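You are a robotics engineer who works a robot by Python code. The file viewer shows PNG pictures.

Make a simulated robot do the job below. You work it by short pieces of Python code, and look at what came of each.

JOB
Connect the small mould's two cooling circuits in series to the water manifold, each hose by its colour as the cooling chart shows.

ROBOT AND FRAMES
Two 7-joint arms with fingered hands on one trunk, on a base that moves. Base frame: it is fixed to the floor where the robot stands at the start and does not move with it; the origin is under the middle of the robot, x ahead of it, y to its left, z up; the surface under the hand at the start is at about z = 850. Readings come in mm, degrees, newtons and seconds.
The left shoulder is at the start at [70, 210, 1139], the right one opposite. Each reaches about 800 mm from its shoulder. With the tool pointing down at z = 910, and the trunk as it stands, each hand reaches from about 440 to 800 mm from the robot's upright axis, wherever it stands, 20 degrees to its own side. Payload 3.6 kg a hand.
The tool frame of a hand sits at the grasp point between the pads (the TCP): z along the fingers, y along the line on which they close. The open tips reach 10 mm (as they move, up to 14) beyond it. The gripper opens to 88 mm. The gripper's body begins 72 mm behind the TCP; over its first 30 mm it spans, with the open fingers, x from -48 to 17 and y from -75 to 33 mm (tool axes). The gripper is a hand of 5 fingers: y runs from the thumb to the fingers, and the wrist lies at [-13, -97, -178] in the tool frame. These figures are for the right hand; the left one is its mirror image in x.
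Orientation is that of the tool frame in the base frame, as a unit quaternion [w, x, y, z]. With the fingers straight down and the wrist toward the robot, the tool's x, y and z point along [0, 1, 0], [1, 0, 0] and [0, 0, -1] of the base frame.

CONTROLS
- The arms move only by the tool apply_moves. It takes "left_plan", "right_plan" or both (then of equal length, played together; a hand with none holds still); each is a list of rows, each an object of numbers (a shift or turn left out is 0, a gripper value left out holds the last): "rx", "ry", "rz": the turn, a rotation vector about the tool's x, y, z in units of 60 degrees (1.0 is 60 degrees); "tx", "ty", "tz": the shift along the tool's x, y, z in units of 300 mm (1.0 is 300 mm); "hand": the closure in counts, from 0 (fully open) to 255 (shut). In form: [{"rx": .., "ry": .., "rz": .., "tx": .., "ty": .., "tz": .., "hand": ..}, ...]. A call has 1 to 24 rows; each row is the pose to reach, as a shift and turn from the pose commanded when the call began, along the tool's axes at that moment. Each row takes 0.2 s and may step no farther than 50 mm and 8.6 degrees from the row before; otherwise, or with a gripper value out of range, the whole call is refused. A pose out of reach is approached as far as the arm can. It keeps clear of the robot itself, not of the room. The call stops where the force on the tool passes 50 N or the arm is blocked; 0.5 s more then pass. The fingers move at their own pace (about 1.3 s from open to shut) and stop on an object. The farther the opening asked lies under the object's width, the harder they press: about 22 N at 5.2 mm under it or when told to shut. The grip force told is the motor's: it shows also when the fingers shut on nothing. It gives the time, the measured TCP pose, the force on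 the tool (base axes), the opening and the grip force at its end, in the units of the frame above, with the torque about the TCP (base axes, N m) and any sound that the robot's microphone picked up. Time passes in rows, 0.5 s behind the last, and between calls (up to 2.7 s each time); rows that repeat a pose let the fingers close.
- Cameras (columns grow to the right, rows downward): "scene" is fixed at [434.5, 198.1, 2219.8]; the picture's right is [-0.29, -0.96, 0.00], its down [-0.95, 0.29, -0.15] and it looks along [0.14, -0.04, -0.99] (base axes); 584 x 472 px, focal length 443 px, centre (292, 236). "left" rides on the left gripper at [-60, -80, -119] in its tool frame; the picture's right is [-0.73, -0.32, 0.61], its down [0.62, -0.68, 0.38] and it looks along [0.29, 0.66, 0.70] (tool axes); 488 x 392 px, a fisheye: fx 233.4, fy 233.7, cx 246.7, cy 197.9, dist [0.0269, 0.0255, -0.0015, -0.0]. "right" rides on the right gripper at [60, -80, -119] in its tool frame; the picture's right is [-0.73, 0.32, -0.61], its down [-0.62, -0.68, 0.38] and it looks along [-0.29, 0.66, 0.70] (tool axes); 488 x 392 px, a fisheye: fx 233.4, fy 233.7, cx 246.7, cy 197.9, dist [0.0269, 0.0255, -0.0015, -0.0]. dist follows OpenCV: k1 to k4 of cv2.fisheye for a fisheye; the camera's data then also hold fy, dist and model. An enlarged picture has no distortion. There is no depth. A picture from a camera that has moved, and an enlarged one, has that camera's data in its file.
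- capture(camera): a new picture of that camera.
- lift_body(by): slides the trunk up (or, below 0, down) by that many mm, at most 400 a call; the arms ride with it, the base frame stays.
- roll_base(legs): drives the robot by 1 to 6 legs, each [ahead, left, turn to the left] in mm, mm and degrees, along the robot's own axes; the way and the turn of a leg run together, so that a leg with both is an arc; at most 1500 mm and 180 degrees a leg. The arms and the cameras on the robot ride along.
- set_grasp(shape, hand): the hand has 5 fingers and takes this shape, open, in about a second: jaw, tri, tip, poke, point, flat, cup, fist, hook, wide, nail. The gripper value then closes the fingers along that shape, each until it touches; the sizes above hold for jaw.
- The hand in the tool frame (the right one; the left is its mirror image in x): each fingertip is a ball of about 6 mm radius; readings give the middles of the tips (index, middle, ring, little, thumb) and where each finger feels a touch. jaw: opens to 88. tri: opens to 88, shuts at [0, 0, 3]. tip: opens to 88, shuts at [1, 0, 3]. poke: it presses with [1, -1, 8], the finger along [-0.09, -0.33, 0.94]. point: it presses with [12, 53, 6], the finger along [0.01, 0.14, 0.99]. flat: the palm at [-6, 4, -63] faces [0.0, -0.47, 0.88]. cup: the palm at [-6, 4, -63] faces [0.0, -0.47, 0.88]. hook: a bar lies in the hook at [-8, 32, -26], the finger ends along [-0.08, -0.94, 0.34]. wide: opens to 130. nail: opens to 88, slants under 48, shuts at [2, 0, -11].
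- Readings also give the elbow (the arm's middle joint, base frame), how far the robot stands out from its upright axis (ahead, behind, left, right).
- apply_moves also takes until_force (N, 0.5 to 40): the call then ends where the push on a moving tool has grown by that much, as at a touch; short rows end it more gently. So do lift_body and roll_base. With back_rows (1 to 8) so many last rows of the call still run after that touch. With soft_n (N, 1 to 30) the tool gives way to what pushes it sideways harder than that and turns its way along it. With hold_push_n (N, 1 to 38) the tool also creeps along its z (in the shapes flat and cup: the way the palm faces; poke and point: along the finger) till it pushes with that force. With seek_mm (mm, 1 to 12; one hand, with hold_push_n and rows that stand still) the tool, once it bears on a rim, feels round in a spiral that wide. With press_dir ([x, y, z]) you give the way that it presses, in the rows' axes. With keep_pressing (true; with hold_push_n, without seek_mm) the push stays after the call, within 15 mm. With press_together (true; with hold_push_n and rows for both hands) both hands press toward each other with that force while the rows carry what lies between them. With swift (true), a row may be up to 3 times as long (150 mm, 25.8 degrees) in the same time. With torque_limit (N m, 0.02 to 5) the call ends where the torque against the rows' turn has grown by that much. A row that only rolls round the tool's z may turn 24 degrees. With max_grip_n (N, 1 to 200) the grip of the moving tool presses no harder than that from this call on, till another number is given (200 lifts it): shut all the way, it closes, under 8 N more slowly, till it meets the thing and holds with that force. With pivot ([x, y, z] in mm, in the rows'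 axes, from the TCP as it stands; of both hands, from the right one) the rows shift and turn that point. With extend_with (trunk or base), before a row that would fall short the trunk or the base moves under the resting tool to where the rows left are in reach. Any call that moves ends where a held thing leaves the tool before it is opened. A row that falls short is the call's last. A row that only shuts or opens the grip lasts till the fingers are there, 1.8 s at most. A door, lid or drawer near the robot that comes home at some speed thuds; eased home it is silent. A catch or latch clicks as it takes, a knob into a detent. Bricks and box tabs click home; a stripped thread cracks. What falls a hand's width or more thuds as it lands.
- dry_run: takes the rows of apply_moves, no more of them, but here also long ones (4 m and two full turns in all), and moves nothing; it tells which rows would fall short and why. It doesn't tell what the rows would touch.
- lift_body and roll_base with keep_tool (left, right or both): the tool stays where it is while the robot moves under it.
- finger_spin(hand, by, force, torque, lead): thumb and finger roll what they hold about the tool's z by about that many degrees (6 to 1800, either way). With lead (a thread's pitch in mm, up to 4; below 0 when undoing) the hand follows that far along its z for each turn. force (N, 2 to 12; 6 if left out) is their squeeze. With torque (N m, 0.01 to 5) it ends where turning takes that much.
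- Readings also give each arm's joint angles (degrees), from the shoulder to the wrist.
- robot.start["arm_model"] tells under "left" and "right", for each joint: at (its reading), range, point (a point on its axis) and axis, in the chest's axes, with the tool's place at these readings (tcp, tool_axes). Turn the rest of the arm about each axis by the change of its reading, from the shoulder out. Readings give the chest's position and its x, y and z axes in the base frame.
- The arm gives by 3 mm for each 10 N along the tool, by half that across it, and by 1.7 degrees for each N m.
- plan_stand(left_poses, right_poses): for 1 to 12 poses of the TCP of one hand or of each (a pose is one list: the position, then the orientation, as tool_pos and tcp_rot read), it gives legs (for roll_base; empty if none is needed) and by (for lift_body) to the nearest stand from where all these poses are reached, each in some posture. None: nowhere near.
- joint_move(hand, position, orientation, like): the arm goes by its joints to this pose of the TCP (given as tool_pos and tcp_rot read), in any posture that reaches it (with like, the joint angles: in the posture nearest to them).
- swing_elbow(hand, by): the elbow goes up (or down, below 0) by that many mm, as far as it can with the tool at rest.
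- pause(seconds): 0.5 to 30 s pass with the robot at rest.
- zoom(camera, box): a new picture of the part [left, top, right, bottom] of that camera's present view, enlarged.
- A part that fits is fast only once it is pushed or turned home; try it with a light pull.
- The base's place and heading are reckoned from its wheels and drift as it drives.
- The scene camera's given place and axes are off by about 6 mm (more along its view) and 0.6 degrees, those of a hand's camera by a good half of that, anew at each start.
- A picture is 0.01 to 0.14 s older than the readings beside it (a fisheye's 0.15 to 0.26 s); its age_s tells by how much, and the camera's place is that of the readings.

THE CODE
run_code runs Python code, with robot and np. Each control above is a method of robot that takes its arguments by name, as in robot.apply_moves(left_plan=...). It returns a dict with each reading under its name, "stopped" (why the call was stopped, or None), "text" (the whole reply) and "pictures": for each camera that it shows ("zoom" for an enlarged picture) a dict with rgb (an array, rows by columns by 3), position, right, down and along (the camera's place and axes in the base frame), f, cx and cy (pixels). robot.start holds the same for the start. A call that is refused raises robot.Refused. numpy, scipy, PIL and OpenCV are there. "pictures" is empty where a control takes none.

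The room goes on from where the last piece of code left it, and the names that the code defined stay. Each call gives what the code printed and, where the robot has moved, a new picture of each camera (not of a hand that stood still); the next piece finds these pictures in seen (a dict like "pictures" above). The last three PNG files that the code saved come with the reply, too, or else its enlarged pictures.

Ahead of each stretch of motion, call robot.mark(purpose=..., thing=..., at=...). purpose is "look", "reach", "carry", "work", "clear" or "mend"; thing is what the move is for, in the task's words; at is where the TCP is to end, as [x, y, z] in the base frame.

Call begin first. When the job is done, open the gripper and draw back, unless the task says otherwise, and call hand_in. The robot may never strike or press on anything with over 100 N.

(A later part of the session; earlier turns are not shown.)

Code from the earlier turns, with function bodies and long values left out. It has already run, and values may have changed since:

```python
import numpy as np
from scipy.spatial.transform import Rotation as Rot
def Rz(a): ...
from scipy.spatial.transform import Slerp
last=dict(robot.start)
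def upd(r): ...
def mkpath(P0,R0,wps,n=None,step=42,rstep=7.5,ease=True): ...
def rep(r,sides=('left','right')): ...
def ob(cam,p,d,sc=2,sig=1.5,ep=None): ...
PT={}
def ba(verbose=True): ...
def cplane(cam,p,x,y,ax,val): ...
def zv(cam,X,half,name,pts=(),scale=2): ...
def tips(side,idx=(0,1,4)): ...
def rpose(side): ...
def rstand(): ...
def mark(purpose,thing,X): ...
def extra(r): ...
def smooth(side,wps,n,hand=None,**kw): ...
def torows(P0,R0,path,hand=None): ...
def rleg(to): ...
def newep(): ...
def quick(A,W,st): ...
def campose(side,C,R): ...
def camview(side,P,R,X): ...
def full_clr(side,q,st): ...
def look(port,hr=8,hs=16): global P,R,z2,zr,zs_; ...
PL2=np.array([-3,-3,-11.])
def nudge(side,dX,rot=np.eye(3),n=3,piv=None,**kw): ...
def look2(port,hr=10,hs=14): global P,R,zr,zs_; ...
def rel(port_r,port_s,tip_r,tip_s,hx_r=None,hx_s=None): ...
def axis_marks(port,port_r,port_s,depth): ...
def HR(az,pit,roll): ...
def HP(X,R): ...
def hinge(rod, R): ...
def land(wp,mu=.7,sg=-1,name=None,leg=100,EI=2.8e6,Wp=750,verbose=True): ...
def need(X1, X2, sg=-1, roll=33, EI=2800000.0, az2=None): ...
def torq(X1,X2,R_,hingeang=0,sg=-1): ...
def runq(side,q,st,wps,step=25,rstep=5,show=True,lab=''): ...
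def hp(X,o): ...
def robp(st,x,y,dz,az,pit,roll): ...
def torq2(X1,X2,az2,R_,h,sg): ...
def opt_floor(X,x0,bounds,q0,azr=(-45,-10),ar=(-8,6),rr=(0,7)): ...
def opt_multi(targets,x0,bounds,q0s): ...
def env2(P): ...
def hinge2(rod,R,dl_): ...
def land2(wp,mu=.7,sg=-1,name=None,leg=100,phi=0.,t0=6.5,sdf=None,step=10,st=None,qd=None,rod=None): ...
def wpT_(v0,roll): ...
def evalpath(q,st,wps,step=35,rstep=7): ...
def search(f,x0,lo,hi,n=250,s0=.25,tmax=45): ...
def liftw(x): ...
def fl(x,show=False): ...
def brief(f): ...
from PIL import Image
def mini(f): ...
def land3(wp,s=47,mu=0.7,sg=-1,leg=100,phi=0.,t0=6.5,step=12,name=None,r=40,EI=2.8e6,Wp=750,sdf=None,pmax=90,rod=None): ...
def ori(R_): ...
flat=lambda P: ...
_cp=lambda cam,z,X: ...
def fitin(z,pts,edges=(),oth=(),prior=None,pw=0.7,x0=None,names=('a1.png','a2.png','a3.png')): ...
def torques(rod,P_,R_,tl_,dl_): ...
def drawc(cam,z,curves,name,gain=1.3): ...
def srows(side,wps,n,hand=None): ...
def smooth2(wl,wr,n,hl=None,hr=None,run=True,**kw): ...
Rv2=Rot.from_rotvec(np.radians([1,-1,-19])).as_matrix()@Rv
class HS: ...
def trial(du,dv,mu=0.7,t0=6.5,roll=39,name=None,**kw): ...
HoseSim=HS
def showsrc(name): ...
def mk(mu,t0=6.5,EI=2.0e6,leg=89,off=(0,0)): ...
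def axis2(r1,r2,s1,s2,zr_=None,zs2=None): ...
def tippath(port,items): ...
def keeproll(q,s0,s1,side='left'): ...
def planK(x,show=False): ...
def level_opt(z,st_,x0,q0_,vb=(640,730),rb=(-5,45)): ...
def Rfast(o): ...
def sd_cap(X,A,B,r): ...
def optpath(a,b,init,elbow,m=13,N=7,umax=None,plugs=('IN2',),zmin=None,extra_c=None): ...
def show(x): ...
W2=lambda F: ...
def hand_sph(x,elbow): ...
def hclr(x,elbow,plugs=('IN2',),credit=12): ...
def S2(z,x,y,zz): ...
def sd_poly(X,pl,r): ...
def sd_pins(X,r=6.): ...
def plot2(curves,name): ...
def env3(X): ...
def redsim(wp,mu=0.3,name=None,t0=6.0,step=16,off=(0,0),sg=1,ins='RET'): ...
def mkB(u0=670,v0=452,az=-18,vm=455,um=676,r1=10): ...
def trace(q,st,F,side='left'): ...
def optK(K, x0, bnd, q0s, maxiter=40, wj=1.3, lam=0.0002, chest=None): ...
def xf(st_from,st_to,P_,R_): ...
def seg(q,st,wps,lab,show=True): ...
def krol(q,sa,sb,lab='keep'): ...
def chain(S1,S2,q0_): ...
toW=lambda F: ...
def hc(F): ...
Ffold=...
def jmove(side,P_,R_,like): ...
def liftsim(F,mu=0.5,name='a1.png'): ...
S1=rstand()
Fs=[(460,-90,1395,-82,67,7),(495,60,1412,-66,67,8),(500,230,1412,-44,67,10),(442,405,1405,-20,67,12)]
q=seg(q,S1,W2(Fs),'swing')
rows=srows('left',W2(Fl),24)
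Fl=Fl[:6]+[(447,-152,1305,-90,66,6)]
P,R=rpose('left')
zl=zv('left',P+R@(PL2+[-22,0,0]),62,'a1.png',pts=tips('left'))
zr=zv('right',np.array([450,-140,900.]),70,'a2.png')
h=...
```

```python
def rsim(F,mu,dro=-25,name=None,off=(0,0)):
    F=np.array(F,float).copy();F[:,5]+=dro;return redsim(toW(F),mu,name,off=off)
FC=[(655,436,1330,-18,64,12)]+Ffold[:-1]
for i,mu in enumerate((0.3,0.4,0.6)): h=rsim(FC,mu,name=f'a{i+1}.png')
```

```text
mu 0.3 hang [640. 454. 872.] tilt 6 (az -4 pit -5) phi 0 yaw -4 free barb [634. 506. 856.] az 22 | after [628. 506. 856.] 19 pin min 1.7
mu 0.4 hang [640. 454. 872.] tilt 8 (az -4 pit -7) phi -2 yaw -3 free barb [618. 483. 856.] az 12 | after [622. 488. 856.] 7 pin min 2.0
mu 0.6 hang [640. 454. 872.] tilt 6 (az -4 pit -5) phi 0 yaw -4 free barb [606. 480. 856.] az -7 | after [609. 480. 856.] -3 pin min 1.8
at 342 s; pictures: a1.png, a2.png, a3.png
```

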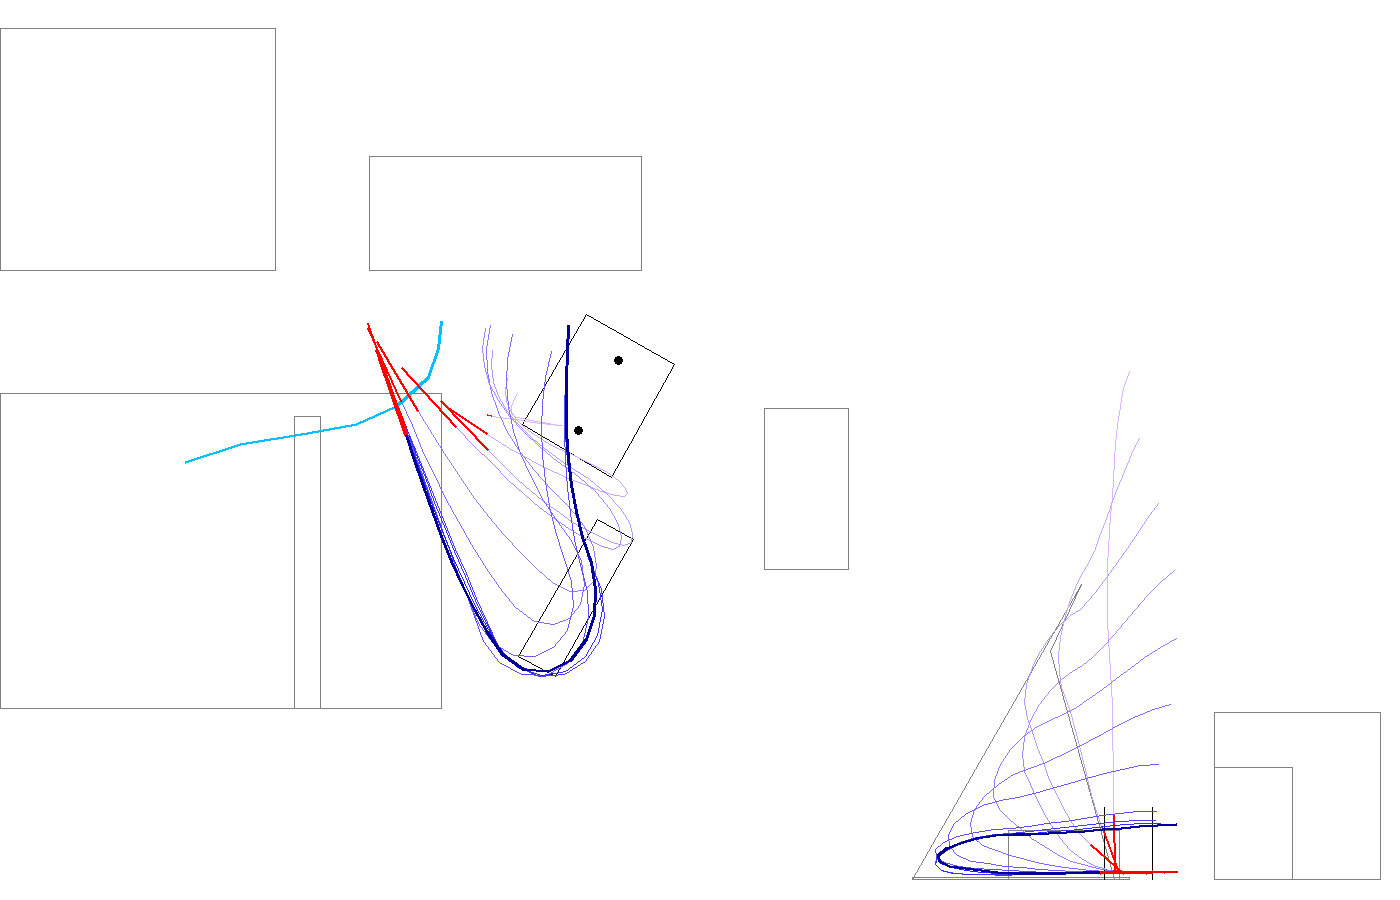

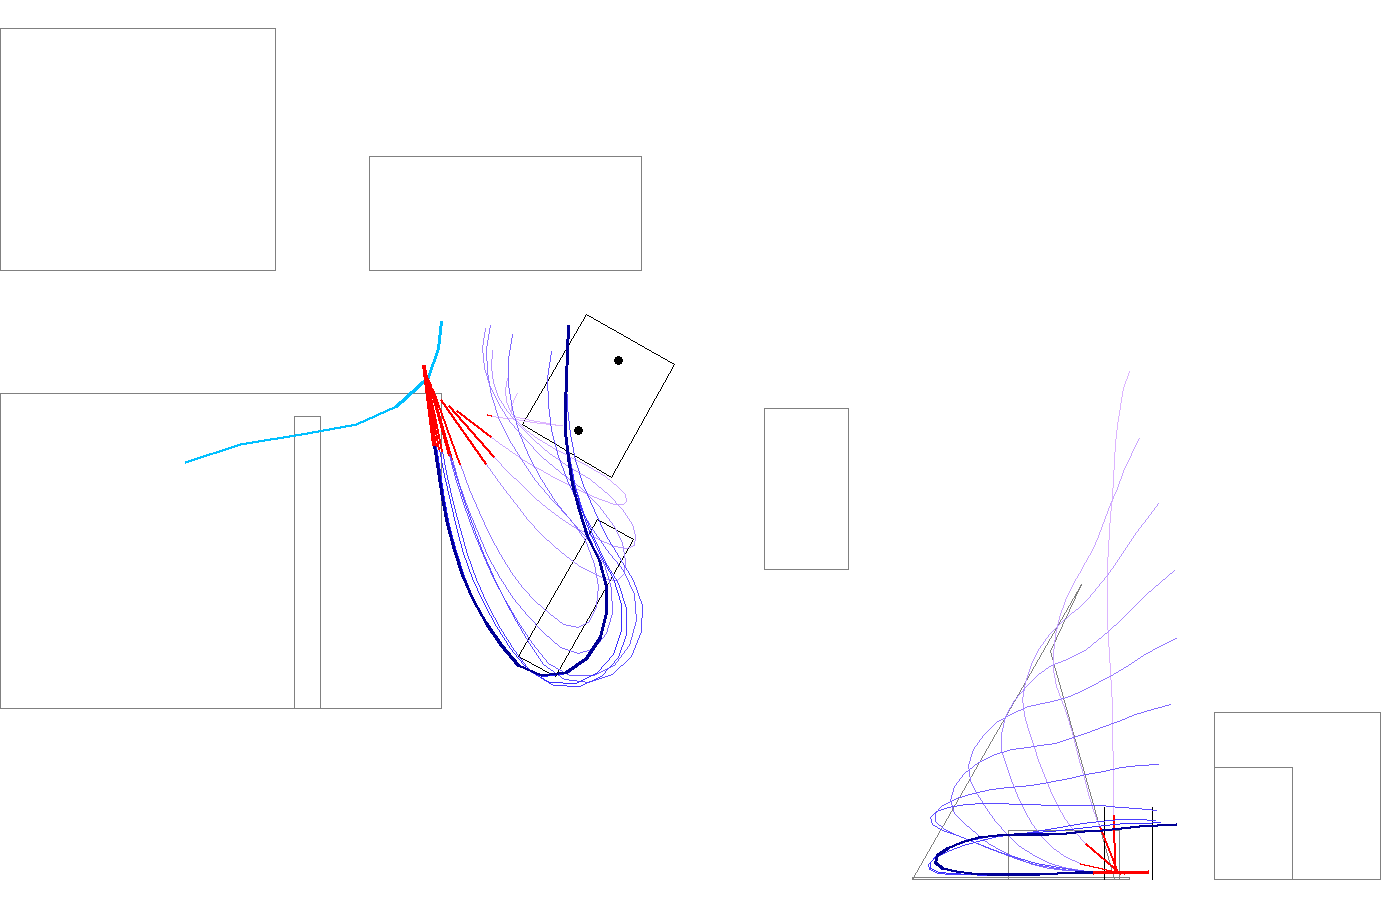

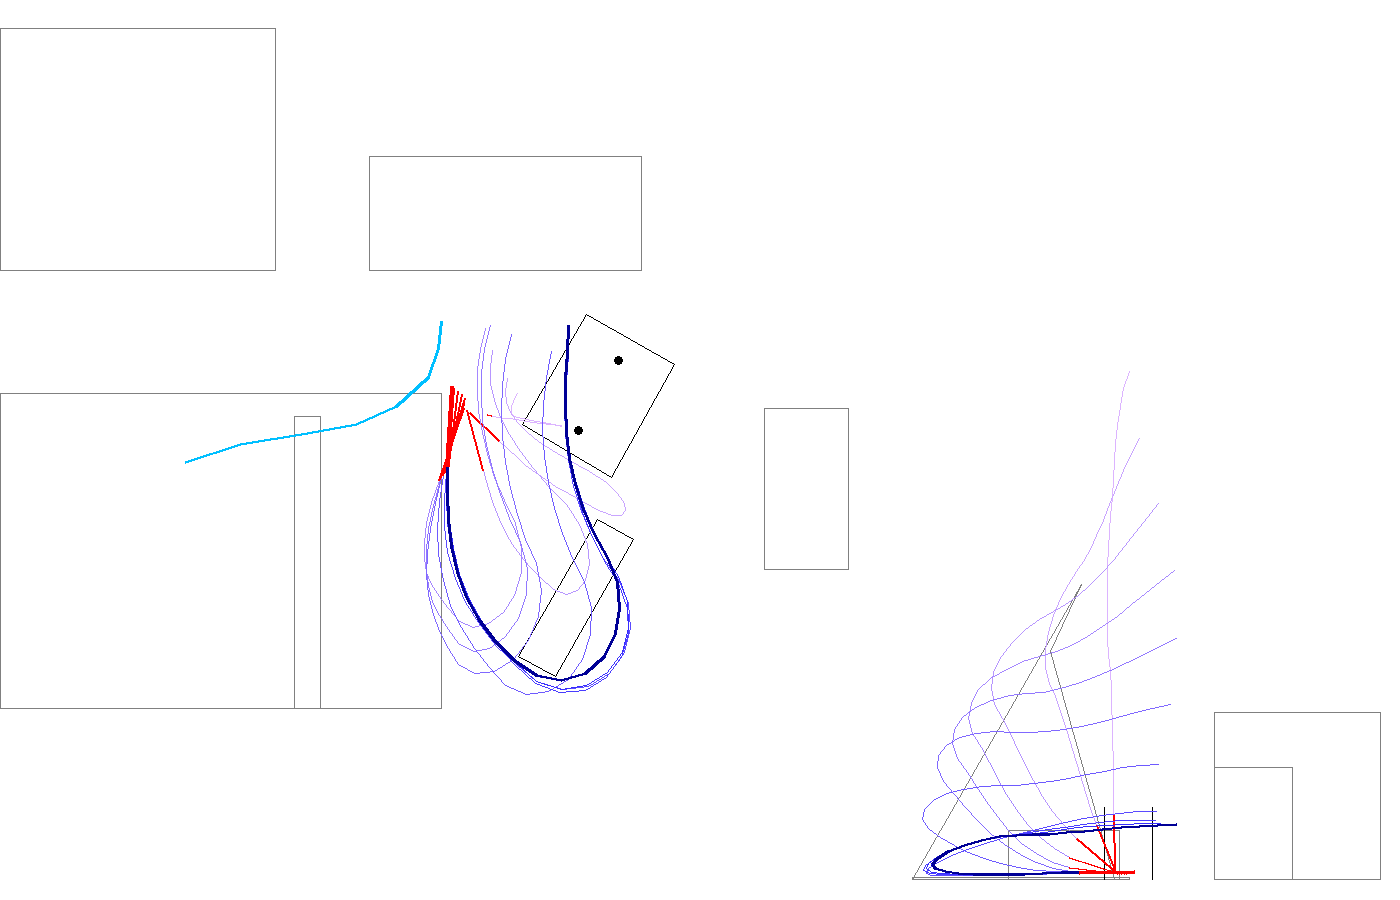

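```python
FD=[(660,430,1330,-32,66,22),(660,430,1300,-32,66,22),(678,446,1220,-30,54,24),(697,454,1130,-24,37,24),(700,450,1045,-20,17,24),(684,420,968,-18,2,28),(682,406,928,-10,-3,37),(681,404.7,903,0,-2,40)]
hc(FD)
for i,(mu,dro) in enumerate(((0.3,-25),(0.45,-25),(0.3,0),(0.6,-10))): h=rsim(FD,mu,dro,name=f'a{i+1}.png' if i<3 else None)
```

```text
clr 149/165/227 85/102/175 46/44/118 42/22/70 25/22/43 21/49/15 19/51/-4
mu 0.3 hang [653. 449. 872.] tilt 4 (az -4 pit -1) phi 0 yaw -4 free barb [673. 487. 856.] az -1 | after [676. 487. 856.] -1 pin min 3.2
mu 0.45 hang [653. 449. 872.] tilt 4 (az -4 pit -1) phi 0 yaw -4 free barb [628. 479. 856.] az 2 | after [627. 479. 856.] 4 pin min 1.9
mu 0.3 hang [657. 445. 872.] tilt 2 (az -2 pit -0) phi 0 yaw -3 free barb [678. 472. 856.] az -14 | after [678. 472. 856.] -14 pin min 3.7
mu 0.6 hang [656. 447. 872.] tilt 3 (az -3 pit -1) phi 0 yaw -3 free barb [629. 469. 856.] az -11 | after [629. 468. 856.] -6 pin min 2.1
at 342 s; pictures: a1.png, a2.png, a3.png
```

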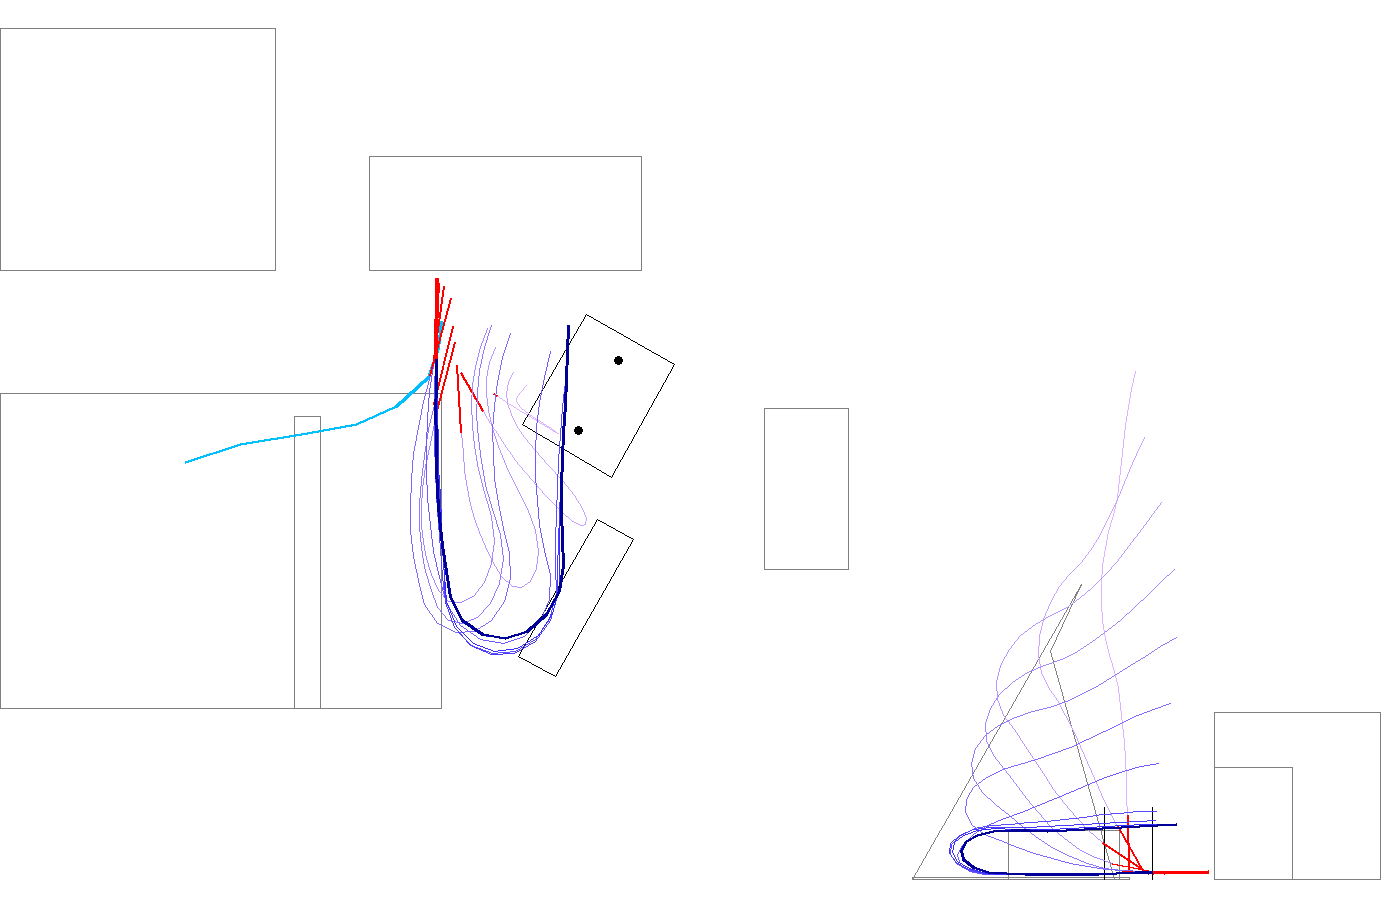

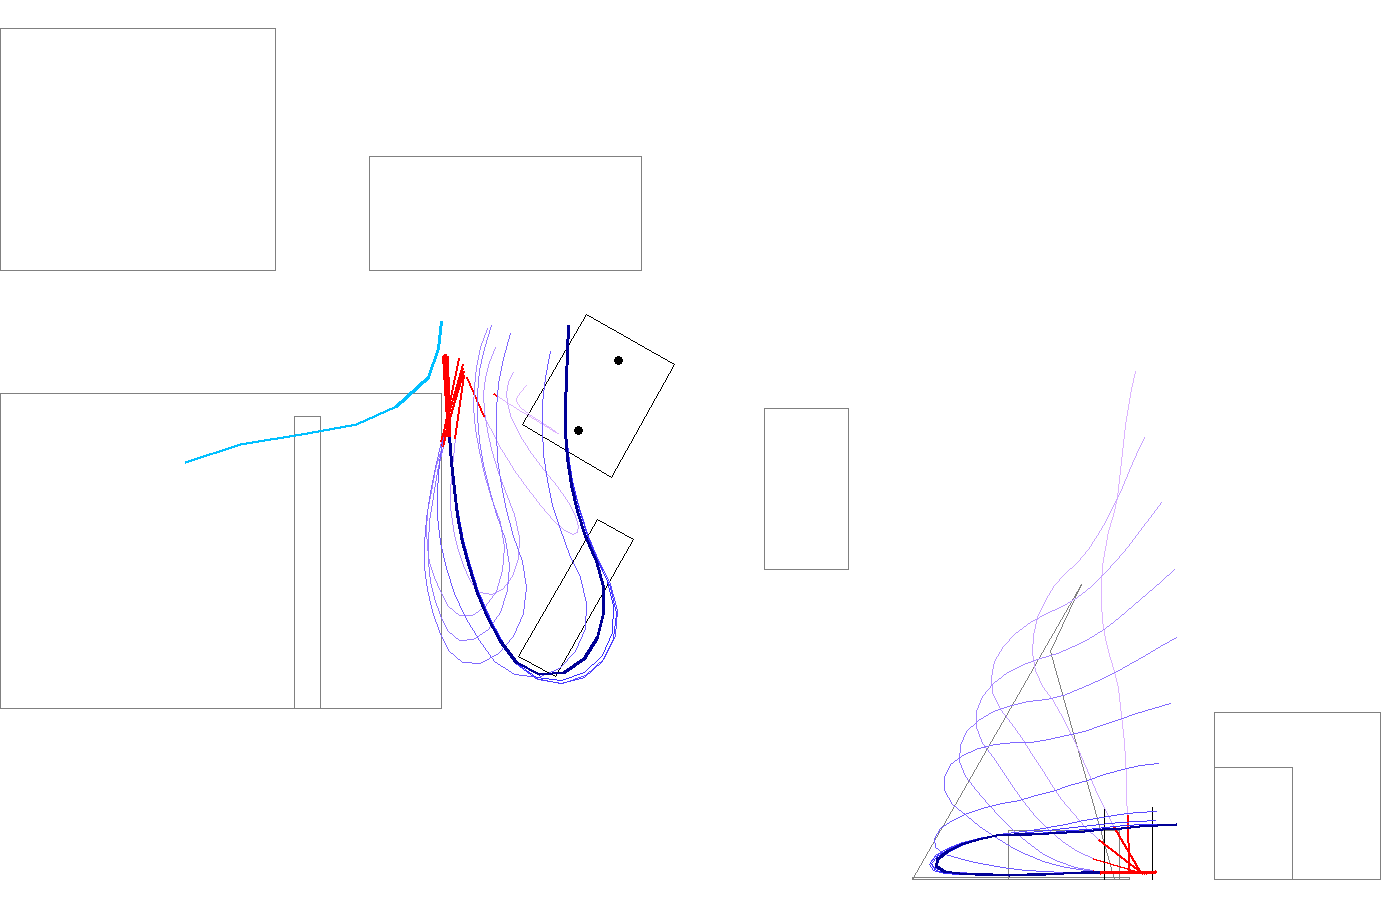

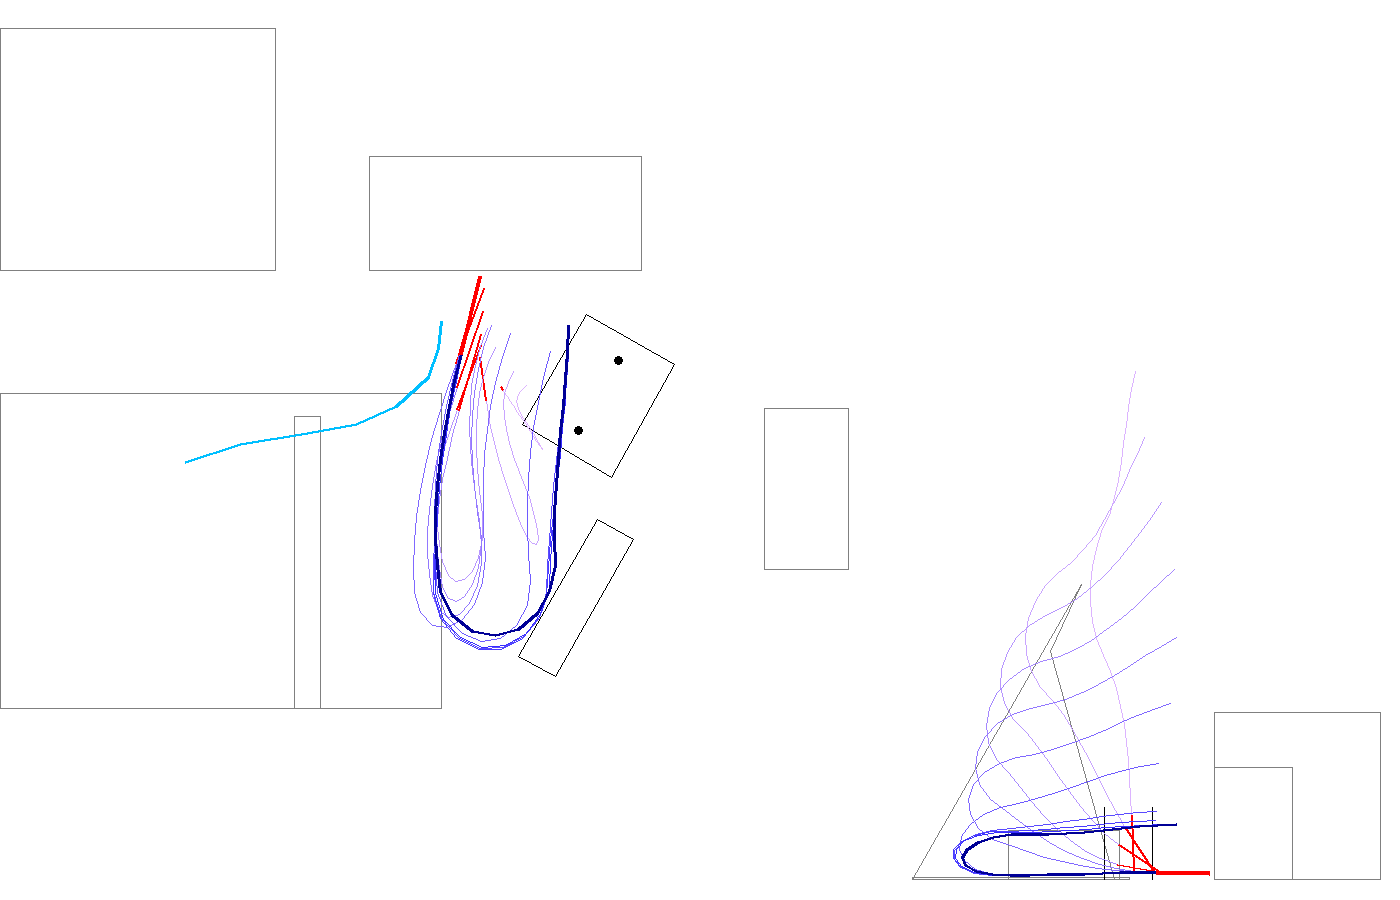

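```python
Fs=[(453,-146,1345,-89,68,6),(468,-90,1392,-83,69,7),(495,60,1410,-68,69,9),(500,230,1410,-48,69,13),(442,402,1405,-27,69,17)]
S1=rstand();q=seg(np.array(last['left_joint angles'],float),S1,W2(Fs),'swing')
def srows2(side,wps,n,k=0.8,hand=None):
    P0,R0=rpose(side);dense=[(P0,R0)]+mkpath(P0,R0,wps,n=400,ease=False)
    w=np.sin(np.pi*(np.arange(n)+0.5)/n)**k;ix=np.round(400*np.cumsum(w)/w.sum()).astype(int)
    if isinstance(hand,tuple): hand=np.linspace(hand[0],hand[1],n)
    return torows(P0,R0,[dense[i] for i in ix],hand)
def steps(rows):
    R_=[dict(tx=0,ty=0,tz=0,rx=0,ry=0,rz=0)]+rows
    return np.round([300*np.linalg.norm([a[k]-b[k] for k in('tx','ty','tz')]) for a,b in zip(R_[1:],R_[:-1])]).astype(int).tolist(),np.round([60*np.linalg.norm([a[k]-b[k] for k in('rx','ry','rz')]) for a,b in zip(R_[1:],R_[:-1])]).astype(int).tolist()
rows=srows2('left',W2(Fs),24,1.1);print(steps(rows));t=robot.dry_run(left_plan=rows)['text'].split('\n')[0];print(t)
if 'every row is in reach' in t and max(steps(rows)[0])<50:
    r=upd(robot.apply_moves(left_plan=rows));rep(r,('left',));P,R=rpose('left');print(P+R@PL2,ori(R),extra(r))
    zl=zv('left',P+R@(PL2+[-22,0,0]),62,'a1.png',pts=tips('left'))
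    zr=zv('right',np.array([440,420,1050.]),70,'a2.png')
```

```text
swing    jm 21 card 287 mould 478 err 0.0 q [69, 109, -61, 123, 72, -28, 113] elb [ -20.  516. 1430.]
([2, 9, 13, 16, 20, 29, 31, 32, 38, 42, 41, 42, 43, 41, 40, 37, 34, 30, 27, 23, 18, 13, 8, 2], [0, 0, 1, 1, 1, 2, 2, 3, 3, 3, 3, 4, 4, 4, 4, 4, 3, 3, 3, 2, 2, 1, 1, 0])
every row is in reach
t 347.6 stopped None stand [ -50.57   13.09   -2.92 1389.9 ]
left P [ 451.38  405.89 1396.3 ] F [-0.23  0.16 -1.1 ] w 4.3 g 7.1 q [72.4, 108.5, -63.4, 122.6, 72.5, -28.0, 111.8]
[ 442.46  403.07 1403.16] (np.float64(-26.7658396649916), np.float64(69.1509954468398), np.float64(17.21385318124666)) ['left_touch: [[-3.2, 3.2, -11.1], -, -, -, [-2.1, -7.9, -10.7]]', "left joints allow a turn about the tool's z of: [140.0, -60.0]"]
at 350 s; pictures: scene, left, a1.png, a2.png
```

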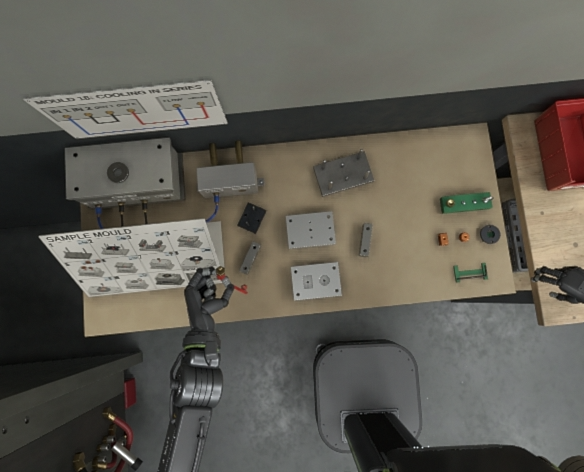

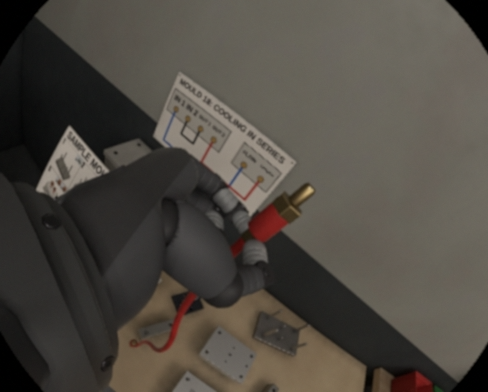

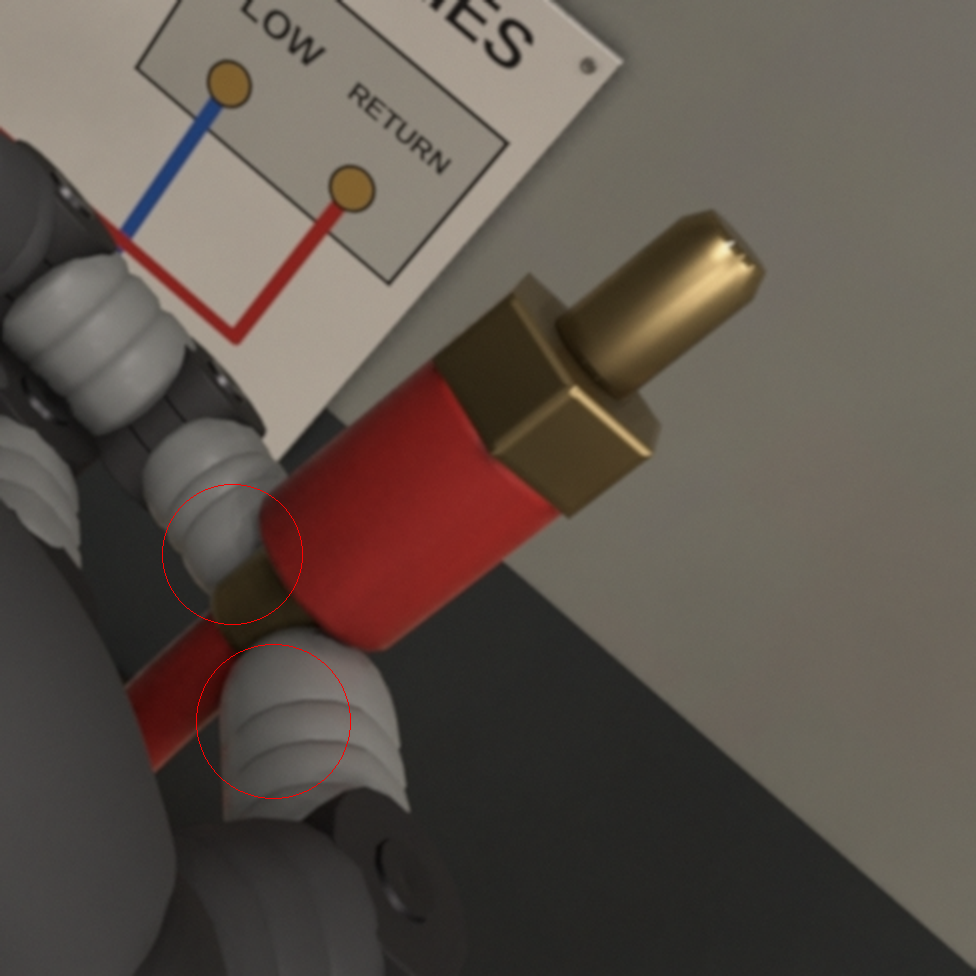

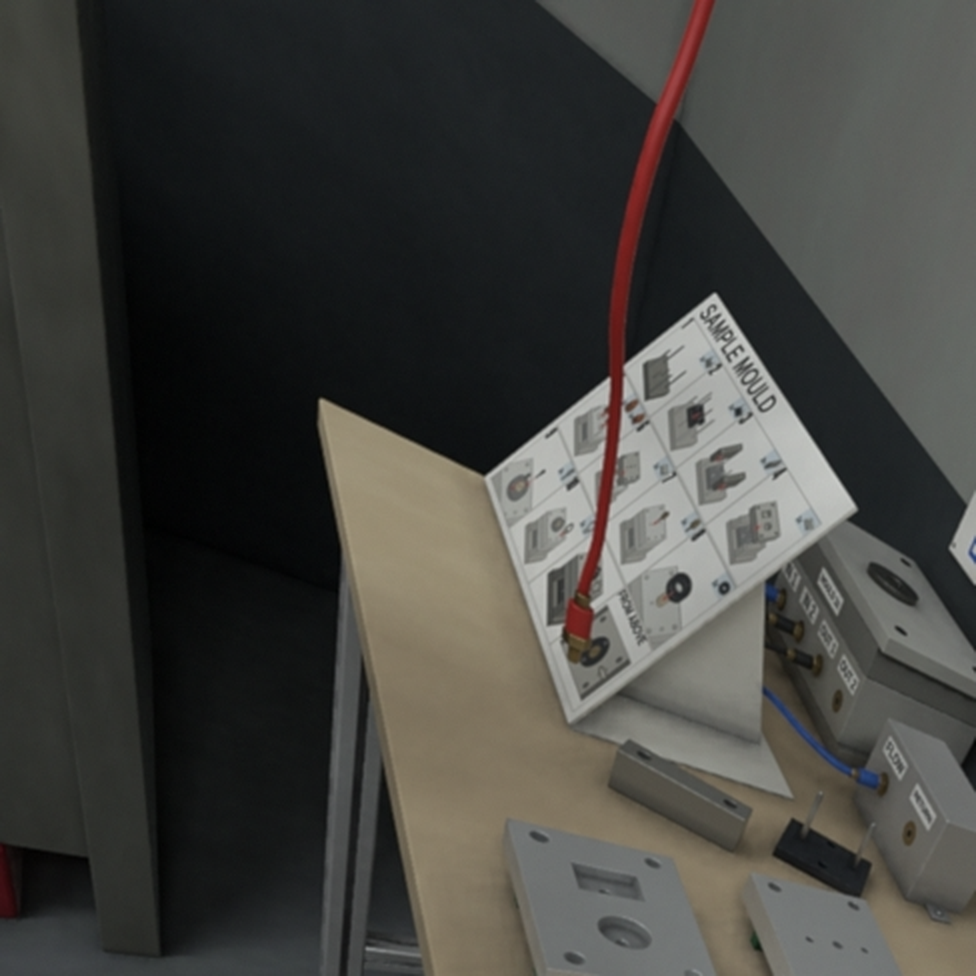

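```python
sc_=seen['scene']
for zz in(100,200,300):print([cplane('scene',sc_,x,y,2,zz).round() for x,y in[(365,341),(315,385),(420,385)]])
print([l for l in r['text'].split('\n') if 'stands' in l or 'robot x' in l])
tl,dl=fitin(zl,[(0,738,242),(14,590,357),(42,322,575)],prior=PL2)
print(cplane('right',zr,575/2,662/2,2,950).round())
p=robot.capture(camera='right')['pictures']['right'];Image.fromarray(p['rgb']).resize((976,784),Image.LANCZOS).save('a2.png')
```

```text
[array([166., -27., 100.]), array([ -7., 227., 100.]), array([ -55., -253.,  100.])]
[array([177., -12., 200.]), array([ 12., 229., 200.]), array([ -35., -228.,  200.])]
[array([187.,   2., 300.]), array([ 31., 232., 300.]), array([ -14., -203.,  300.])]
['robot x, y, heading: [-50.8, 22.5, -14.0]', 'stands out: [497.0, 267.0, 573.0, 581.0]']
s47 [ -4.7  -2.2 -10.9] yaw(+y) 3.1 nose-up -3.5 tip [-51.6   0.3  -8. ] cost 1.0 room az/pit [-22.2  64.8]
[434. 397. 950.]
at 353 s; pictures: a1.png, a2.png
```

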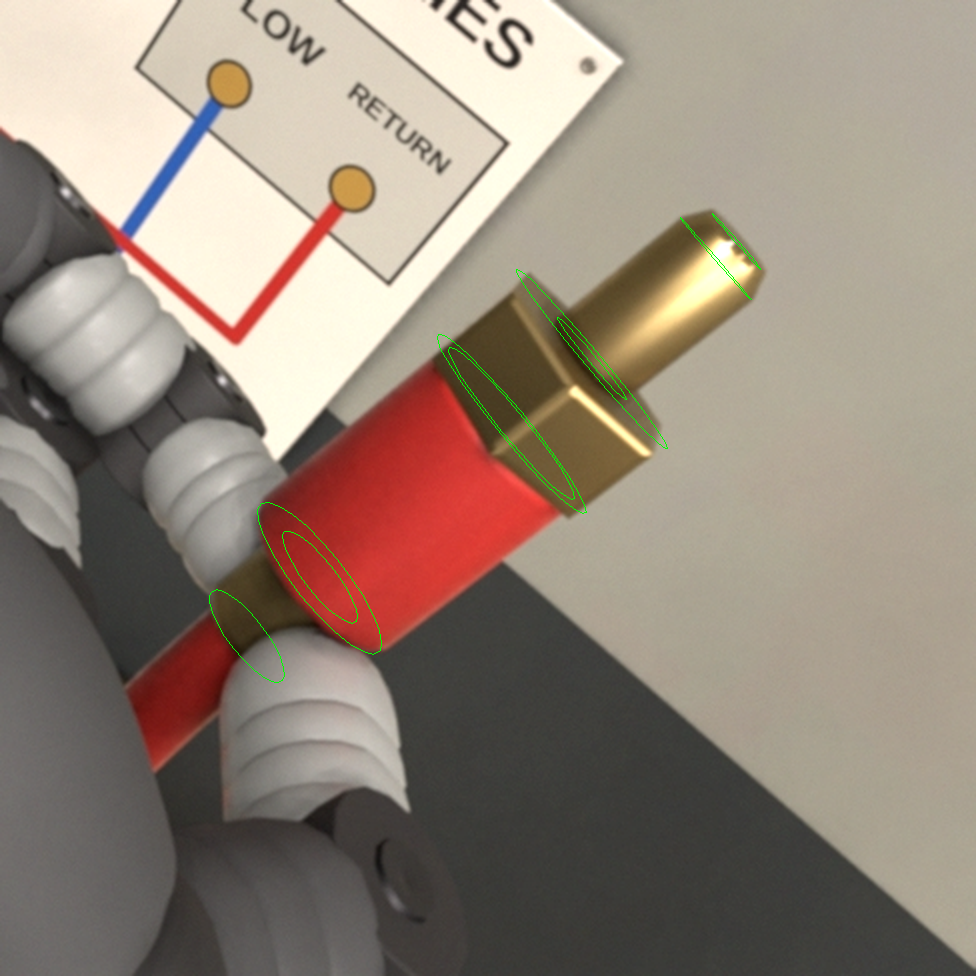

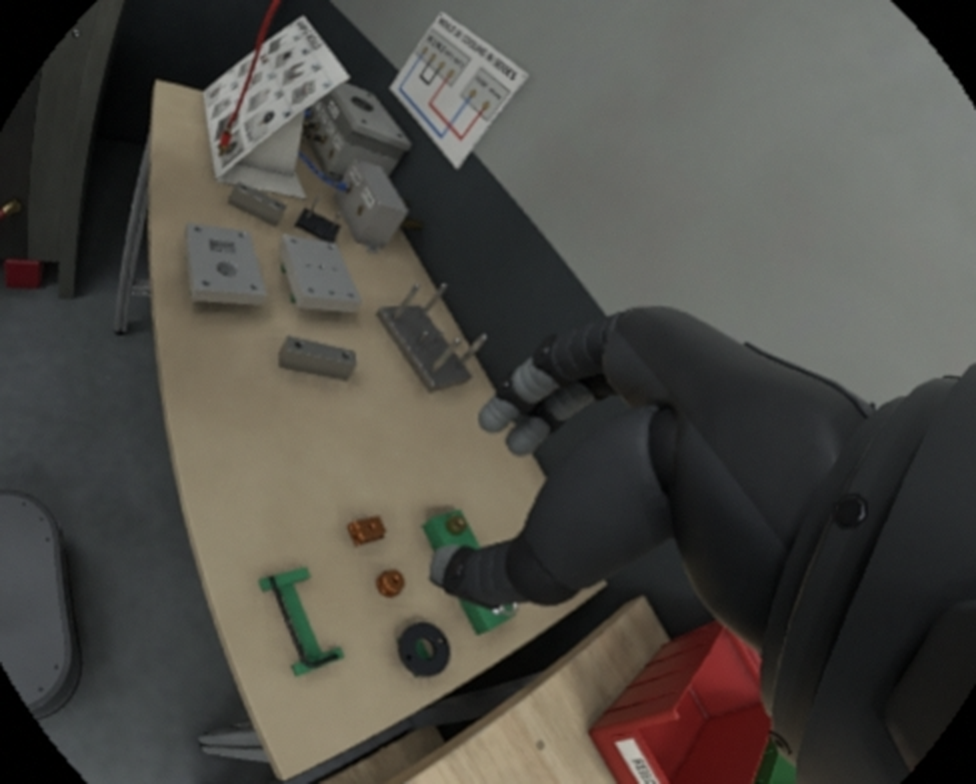

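```python
r=upd(robot.roll_base(legs=[rleg((165,0,-3))]));rep(r);print(rstand(),extra(r));newep()
P,R=rpose('left');print(P+R@PL2)
zB=zv('right',np.array([660,420,930.]),45,'a2.png',pts=['RET','OUT2','bp1','bp2','bolt','ctr','ph1','ph4','P1','P2','mtr'])
zl=zv('left',P+R@(PL2+[-22,0,0]),62,'a1.png')
```

```text
t 358.6 stopped None stand [ 169.33    5.46   -2.58 1389.8 ]
left P [ 668.41  402.49 1397.6 ] F [ 0.41 -0.53 -0.8 ] w 4.2 g 7.1 q [72.4, 108.6, -63.5, 122.6, 72.6, -27.8, 111.6]
right P [ 586.3  -291.28 1200.2 ] F [ 0.2   0.55 -0.5 ] w 45.7 g 0.0 q [94.7, 91.3, -103.0, 122.3, 110.0, -36.3, -25.4]
[ 165.82    0.08   -3.   1389.8 ] ['left_touch: [[-3.5, 3.5, -10.9], -, -, -, [-3.6, -6.9, -10.8]]']
[ 659.46  398.07 1404.46]
a2.png RET 755 715
a2.png OUT2 659 472
a2.png bp1 644 683
a2.png bp2 519 613
a2.png bolt 830 874
a2.png ph1 551 836
a2.png ph4 334 784
a2.png mtr 808 683
at 361 s; pictures: scene, right, left, a2.png, a1.png
```

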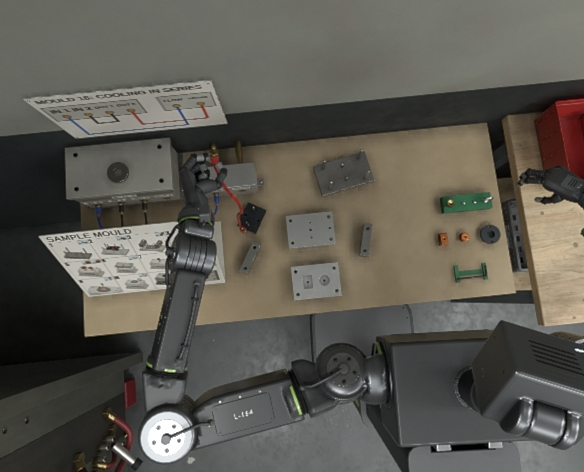

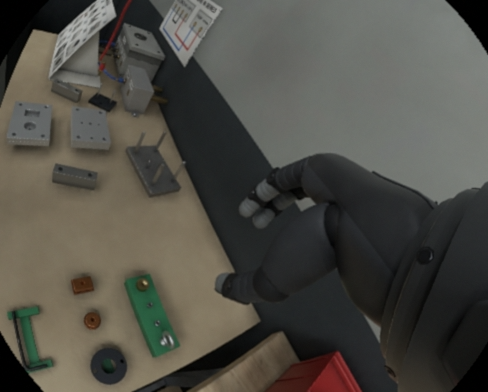

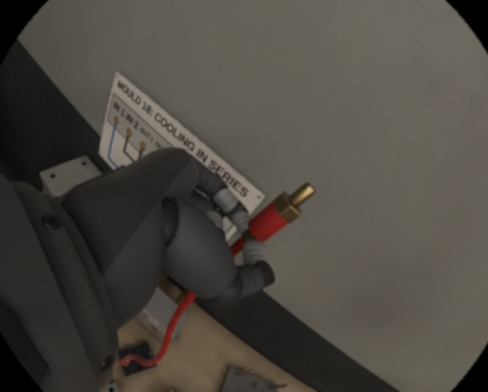

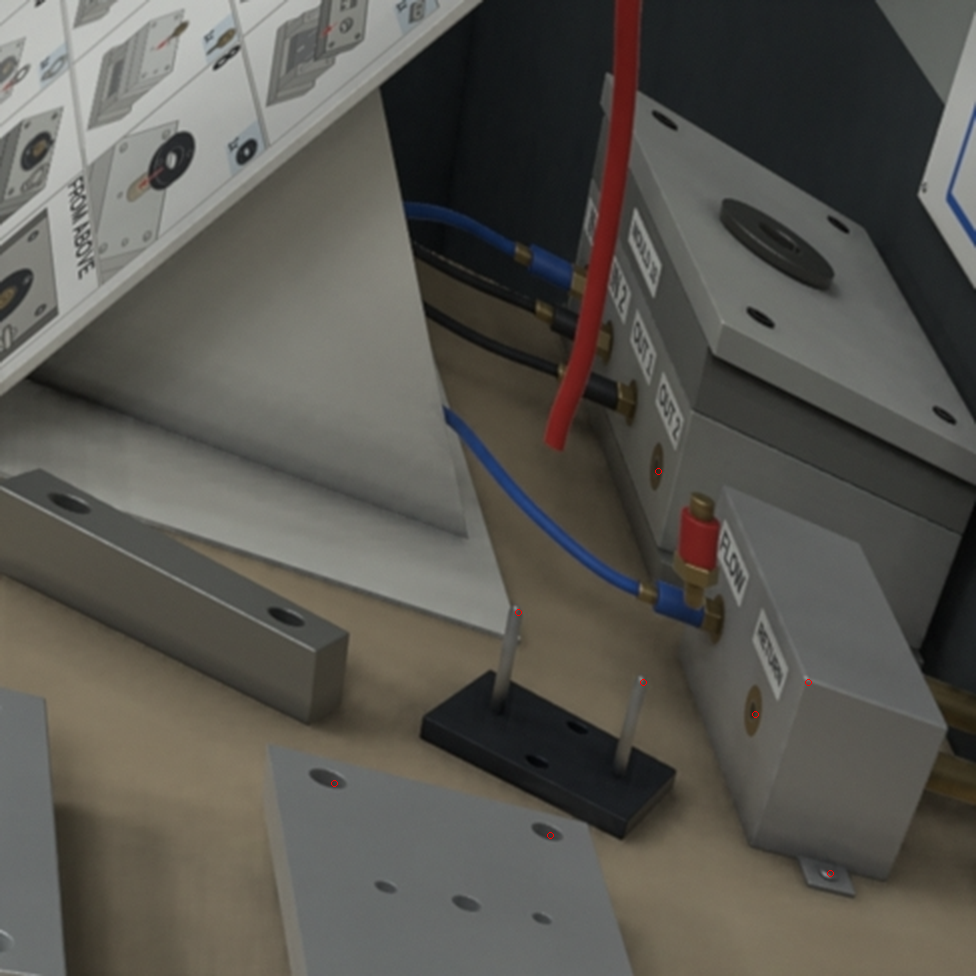

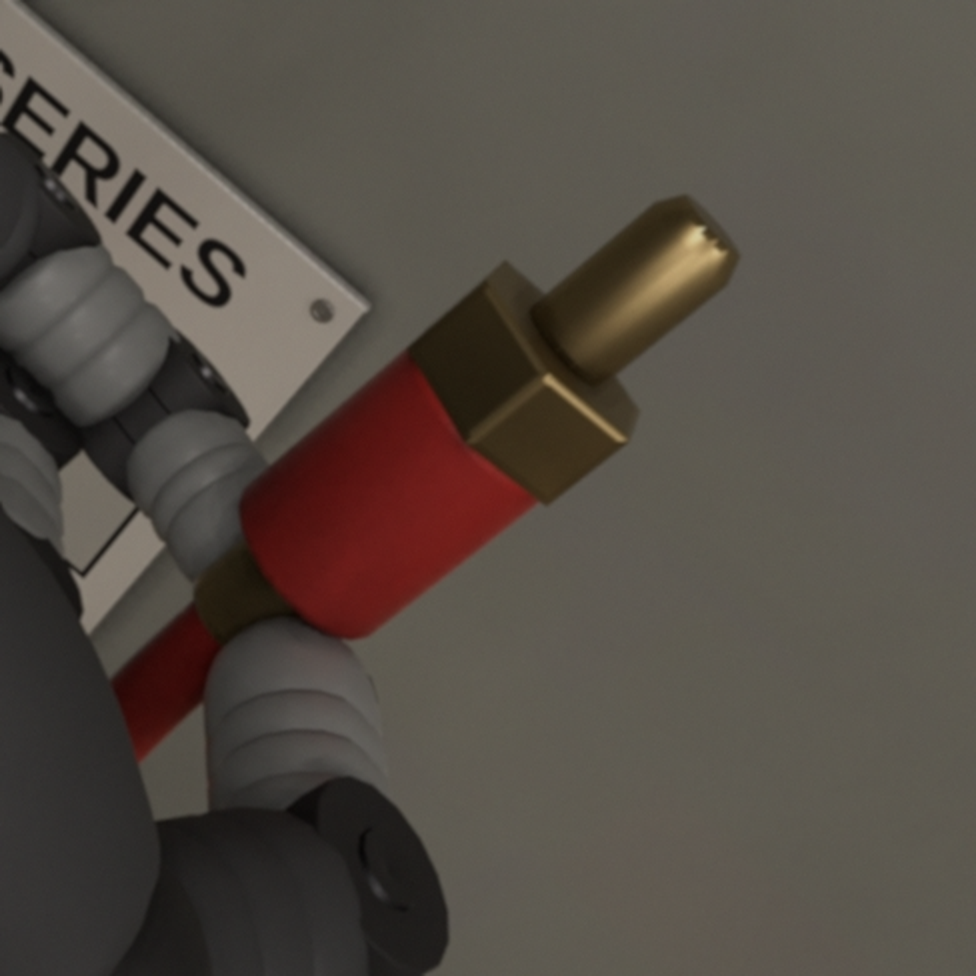

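```python
ob('right',zB,dict(RET=(753,710),OUT2=(656,467),bp1=(641,680),bp2=(515,609),bolt=(828,873),ph1=(546,831),ph4=(327,778),mtr=(807,680)))
ba(verbose=False);S2r=rstand();print(S2r)
for C,R_ in[((600,200,1150),Rv2),((620,170,1130),Rv2),((640,150,1120),Rz(8)@Rv2),((640,150,1120),Rz(-10)@Rv2)]:
    P_=campose('right',C,R_);print(C,P_.round(),[camview('right',P_,R_,X).tolist() for X in[PT['RET'],(625,477,858),(480,430,860),(690,450,1100)]])
    qs=runq('right',last['right_joint angles'],S2r,[(P_,R_)])
```

```text
[ 167.43   -2.97   -2.88 1389.8 ]
(600, 200, 1150) [ 704.  253. 1048.] [[163.0, 196.0], [87.0, 168.0], [-15.0, 179.0], [198.0, 45.0]]
 jm 5 card 222 mould 312 wall 126 err 0.0 q [  71.  -18. -104.   45.   68.  -22.   24.]
(620, 170, 1130) [ 724.  223. 1028.] [[152.0, 169.0], [78.0, 144.0], [-24.0, 150.0], [187.0, 15.0]]
 jm 7 card 260 mould 336 wall 101 err 0.0 q [  70.  -16. -106.   41.   81.  -18.   11.]
(640, 150, 1120) [ 736.  217. 1018.] [[163.0, 164.0], [96.0, 135.0], [-1.0, 128.0], [206.0, 14.0]]
 jm 1 card 269 mould 339 wall 90 err 0.9 q [ 64. -22. -90.  21. 109. -27. -41.]
(640, 150, 1120) [ 752.  184. 1018.] [[110.0, 141.0], [33.0, 126.0], [-76.0, 144.0], [130.0, -26.0]]
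 jm 11 card 314 mould 377 wall 82 err 0.0 q [  68.  -12. -103.   44.   57.  -20.   36.]
at 361 s; pictures: none, as the robot has not moved
```

```python
for C,R_ in[((610,130,1140),Rz(10)@Rv2),((590,140,1130),Rz(5)@Rv2),((630,110,1120),Rz(12)@Rv2)]:
    P_=campose('right',C,R_);print(C,P_.round(),[camview('right',P_,R_,X).tolist() for X in[PT['RET'],(625,477,858),(480,430,860),(690,450,1100)]])
    w=[(np.array([660,-40,1140.]),Slerp([0,1],Rot.from_matrix([rpose('right')[1],R_]))(0.5).as_matrix()),(P_,R_)]
    qs=runq('right',last['right_joint angles'],S2r,w)
    print(robot.dry_run(right_plan=srows2('right',w,18))['text'].split('\n')[0])
p=robot.capture(camera='scene')['pictures']['scene']
```

```text
(610, 130, 1140) [ 703.  200. 1038.] [[181.0, 172.0], [118.0, 143.0], [30.0, 135.0], [223.0, 41.0]]
 jm 15 card 266 mould 358 wall 125 err 0.0 q [  71.   -8. -103.   53.   93.  -20.   -7.]
every row is in reach
(590, 140, 1130) [ 689.  202. 1028.] [[182.0, 167.0], [113.0, 140.0], [21.0, 137.0], [223.0, 33.0]]
 jm 16 card 263 mould 356 wall 137 err 0.0 q [  72.   -7. -107.   59.   67.  -18.   25.]
every row is in reach
(630, 110, 1120) [ 721.  184. 1018.] [[181.0, 156.0], [119.0, 128.0], [32.0, 114.0], [224.0, 23.0]]
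 jm 14 card 290 mould 370 wall 110 err 0.0 q [ 65.  -9. -95.  43. 104. -25. -31.]
every row is in reach
at 366 s; pictures: scene
```

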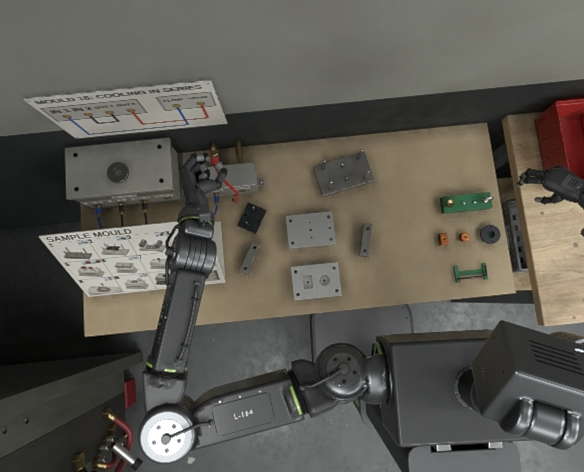

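```python
Rc=Rz(10)@Rv2;Pc=campose('right',(610,130,1140),Rc)
w=[(np.array([660,-40,1140.]),Slerp([0,1],Rot.from_matrix([rpose('right')[1],Rc]))(0.5).as_matrix()),(Pc,Rc)]
rows=srows2('right',w,18);print(steps(rows))
mark('look','RETURN port and the red hose',Pc)
r=upd(robot.apply_moves(right_plan=rows));rep(r)
caps=[]
for i in range(12):
    c=robot.capture(camera='right');caps.append((c.get('time'),c['pictures']['right']))
print([(t,p.get('age_s')) for t,p in caps],c.keys(),c['text'][:300])
Image.fromarray(np.hstack([np.vstack([p['rgb'][60:220,100:260] for t,p in caps[i:i+3]]) for i in(0,3,6,9)])).resize((1280,960),Image.LANCZOS).save('a1.png')
```

```text
([7, 15, 22, 29, 34, 38, 41, 42, 44, 44, 42, 41, 38, 34, 29, 22, 15, 7], [0, 1, 1, 1, 1, 1, 1, 1, 2, 2, 2, 2, 1, 1, 1, 1, 1, 0])
t 371.1 stopped None stand [ 171.35    8.11   -2.58 1389.6 ]
left P [ 669.32  404.1  1396.4 ] F [-0.1   0.49 -1.  ] w 4.2 g 7.0 q [72.5, 108.8, -63.3, 122.9, 72.5, -28.1, 111.9]
right P [ 706.58  211.47 1037.6 ] F [-0.12  0.08  0.1 ] w 45.7 g 0.1 q [68.3, -6.7, -97.5, 54.5, 84.4, -23.2, -4.7]
[(None, 0.214), (None, 0.2), (None, 0.206), (None, 0.211), (None, 0.207), (None, 0.213), (None, 0.209), (None, 0.215), (None, 0.211), (None, 0.207), (None, 0.212), (None, 0.208)] dict_keys(['stopped', 'text', 'taken', 'pictures']) taken
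at 375 s; pictures: scene, right, a1.png
```

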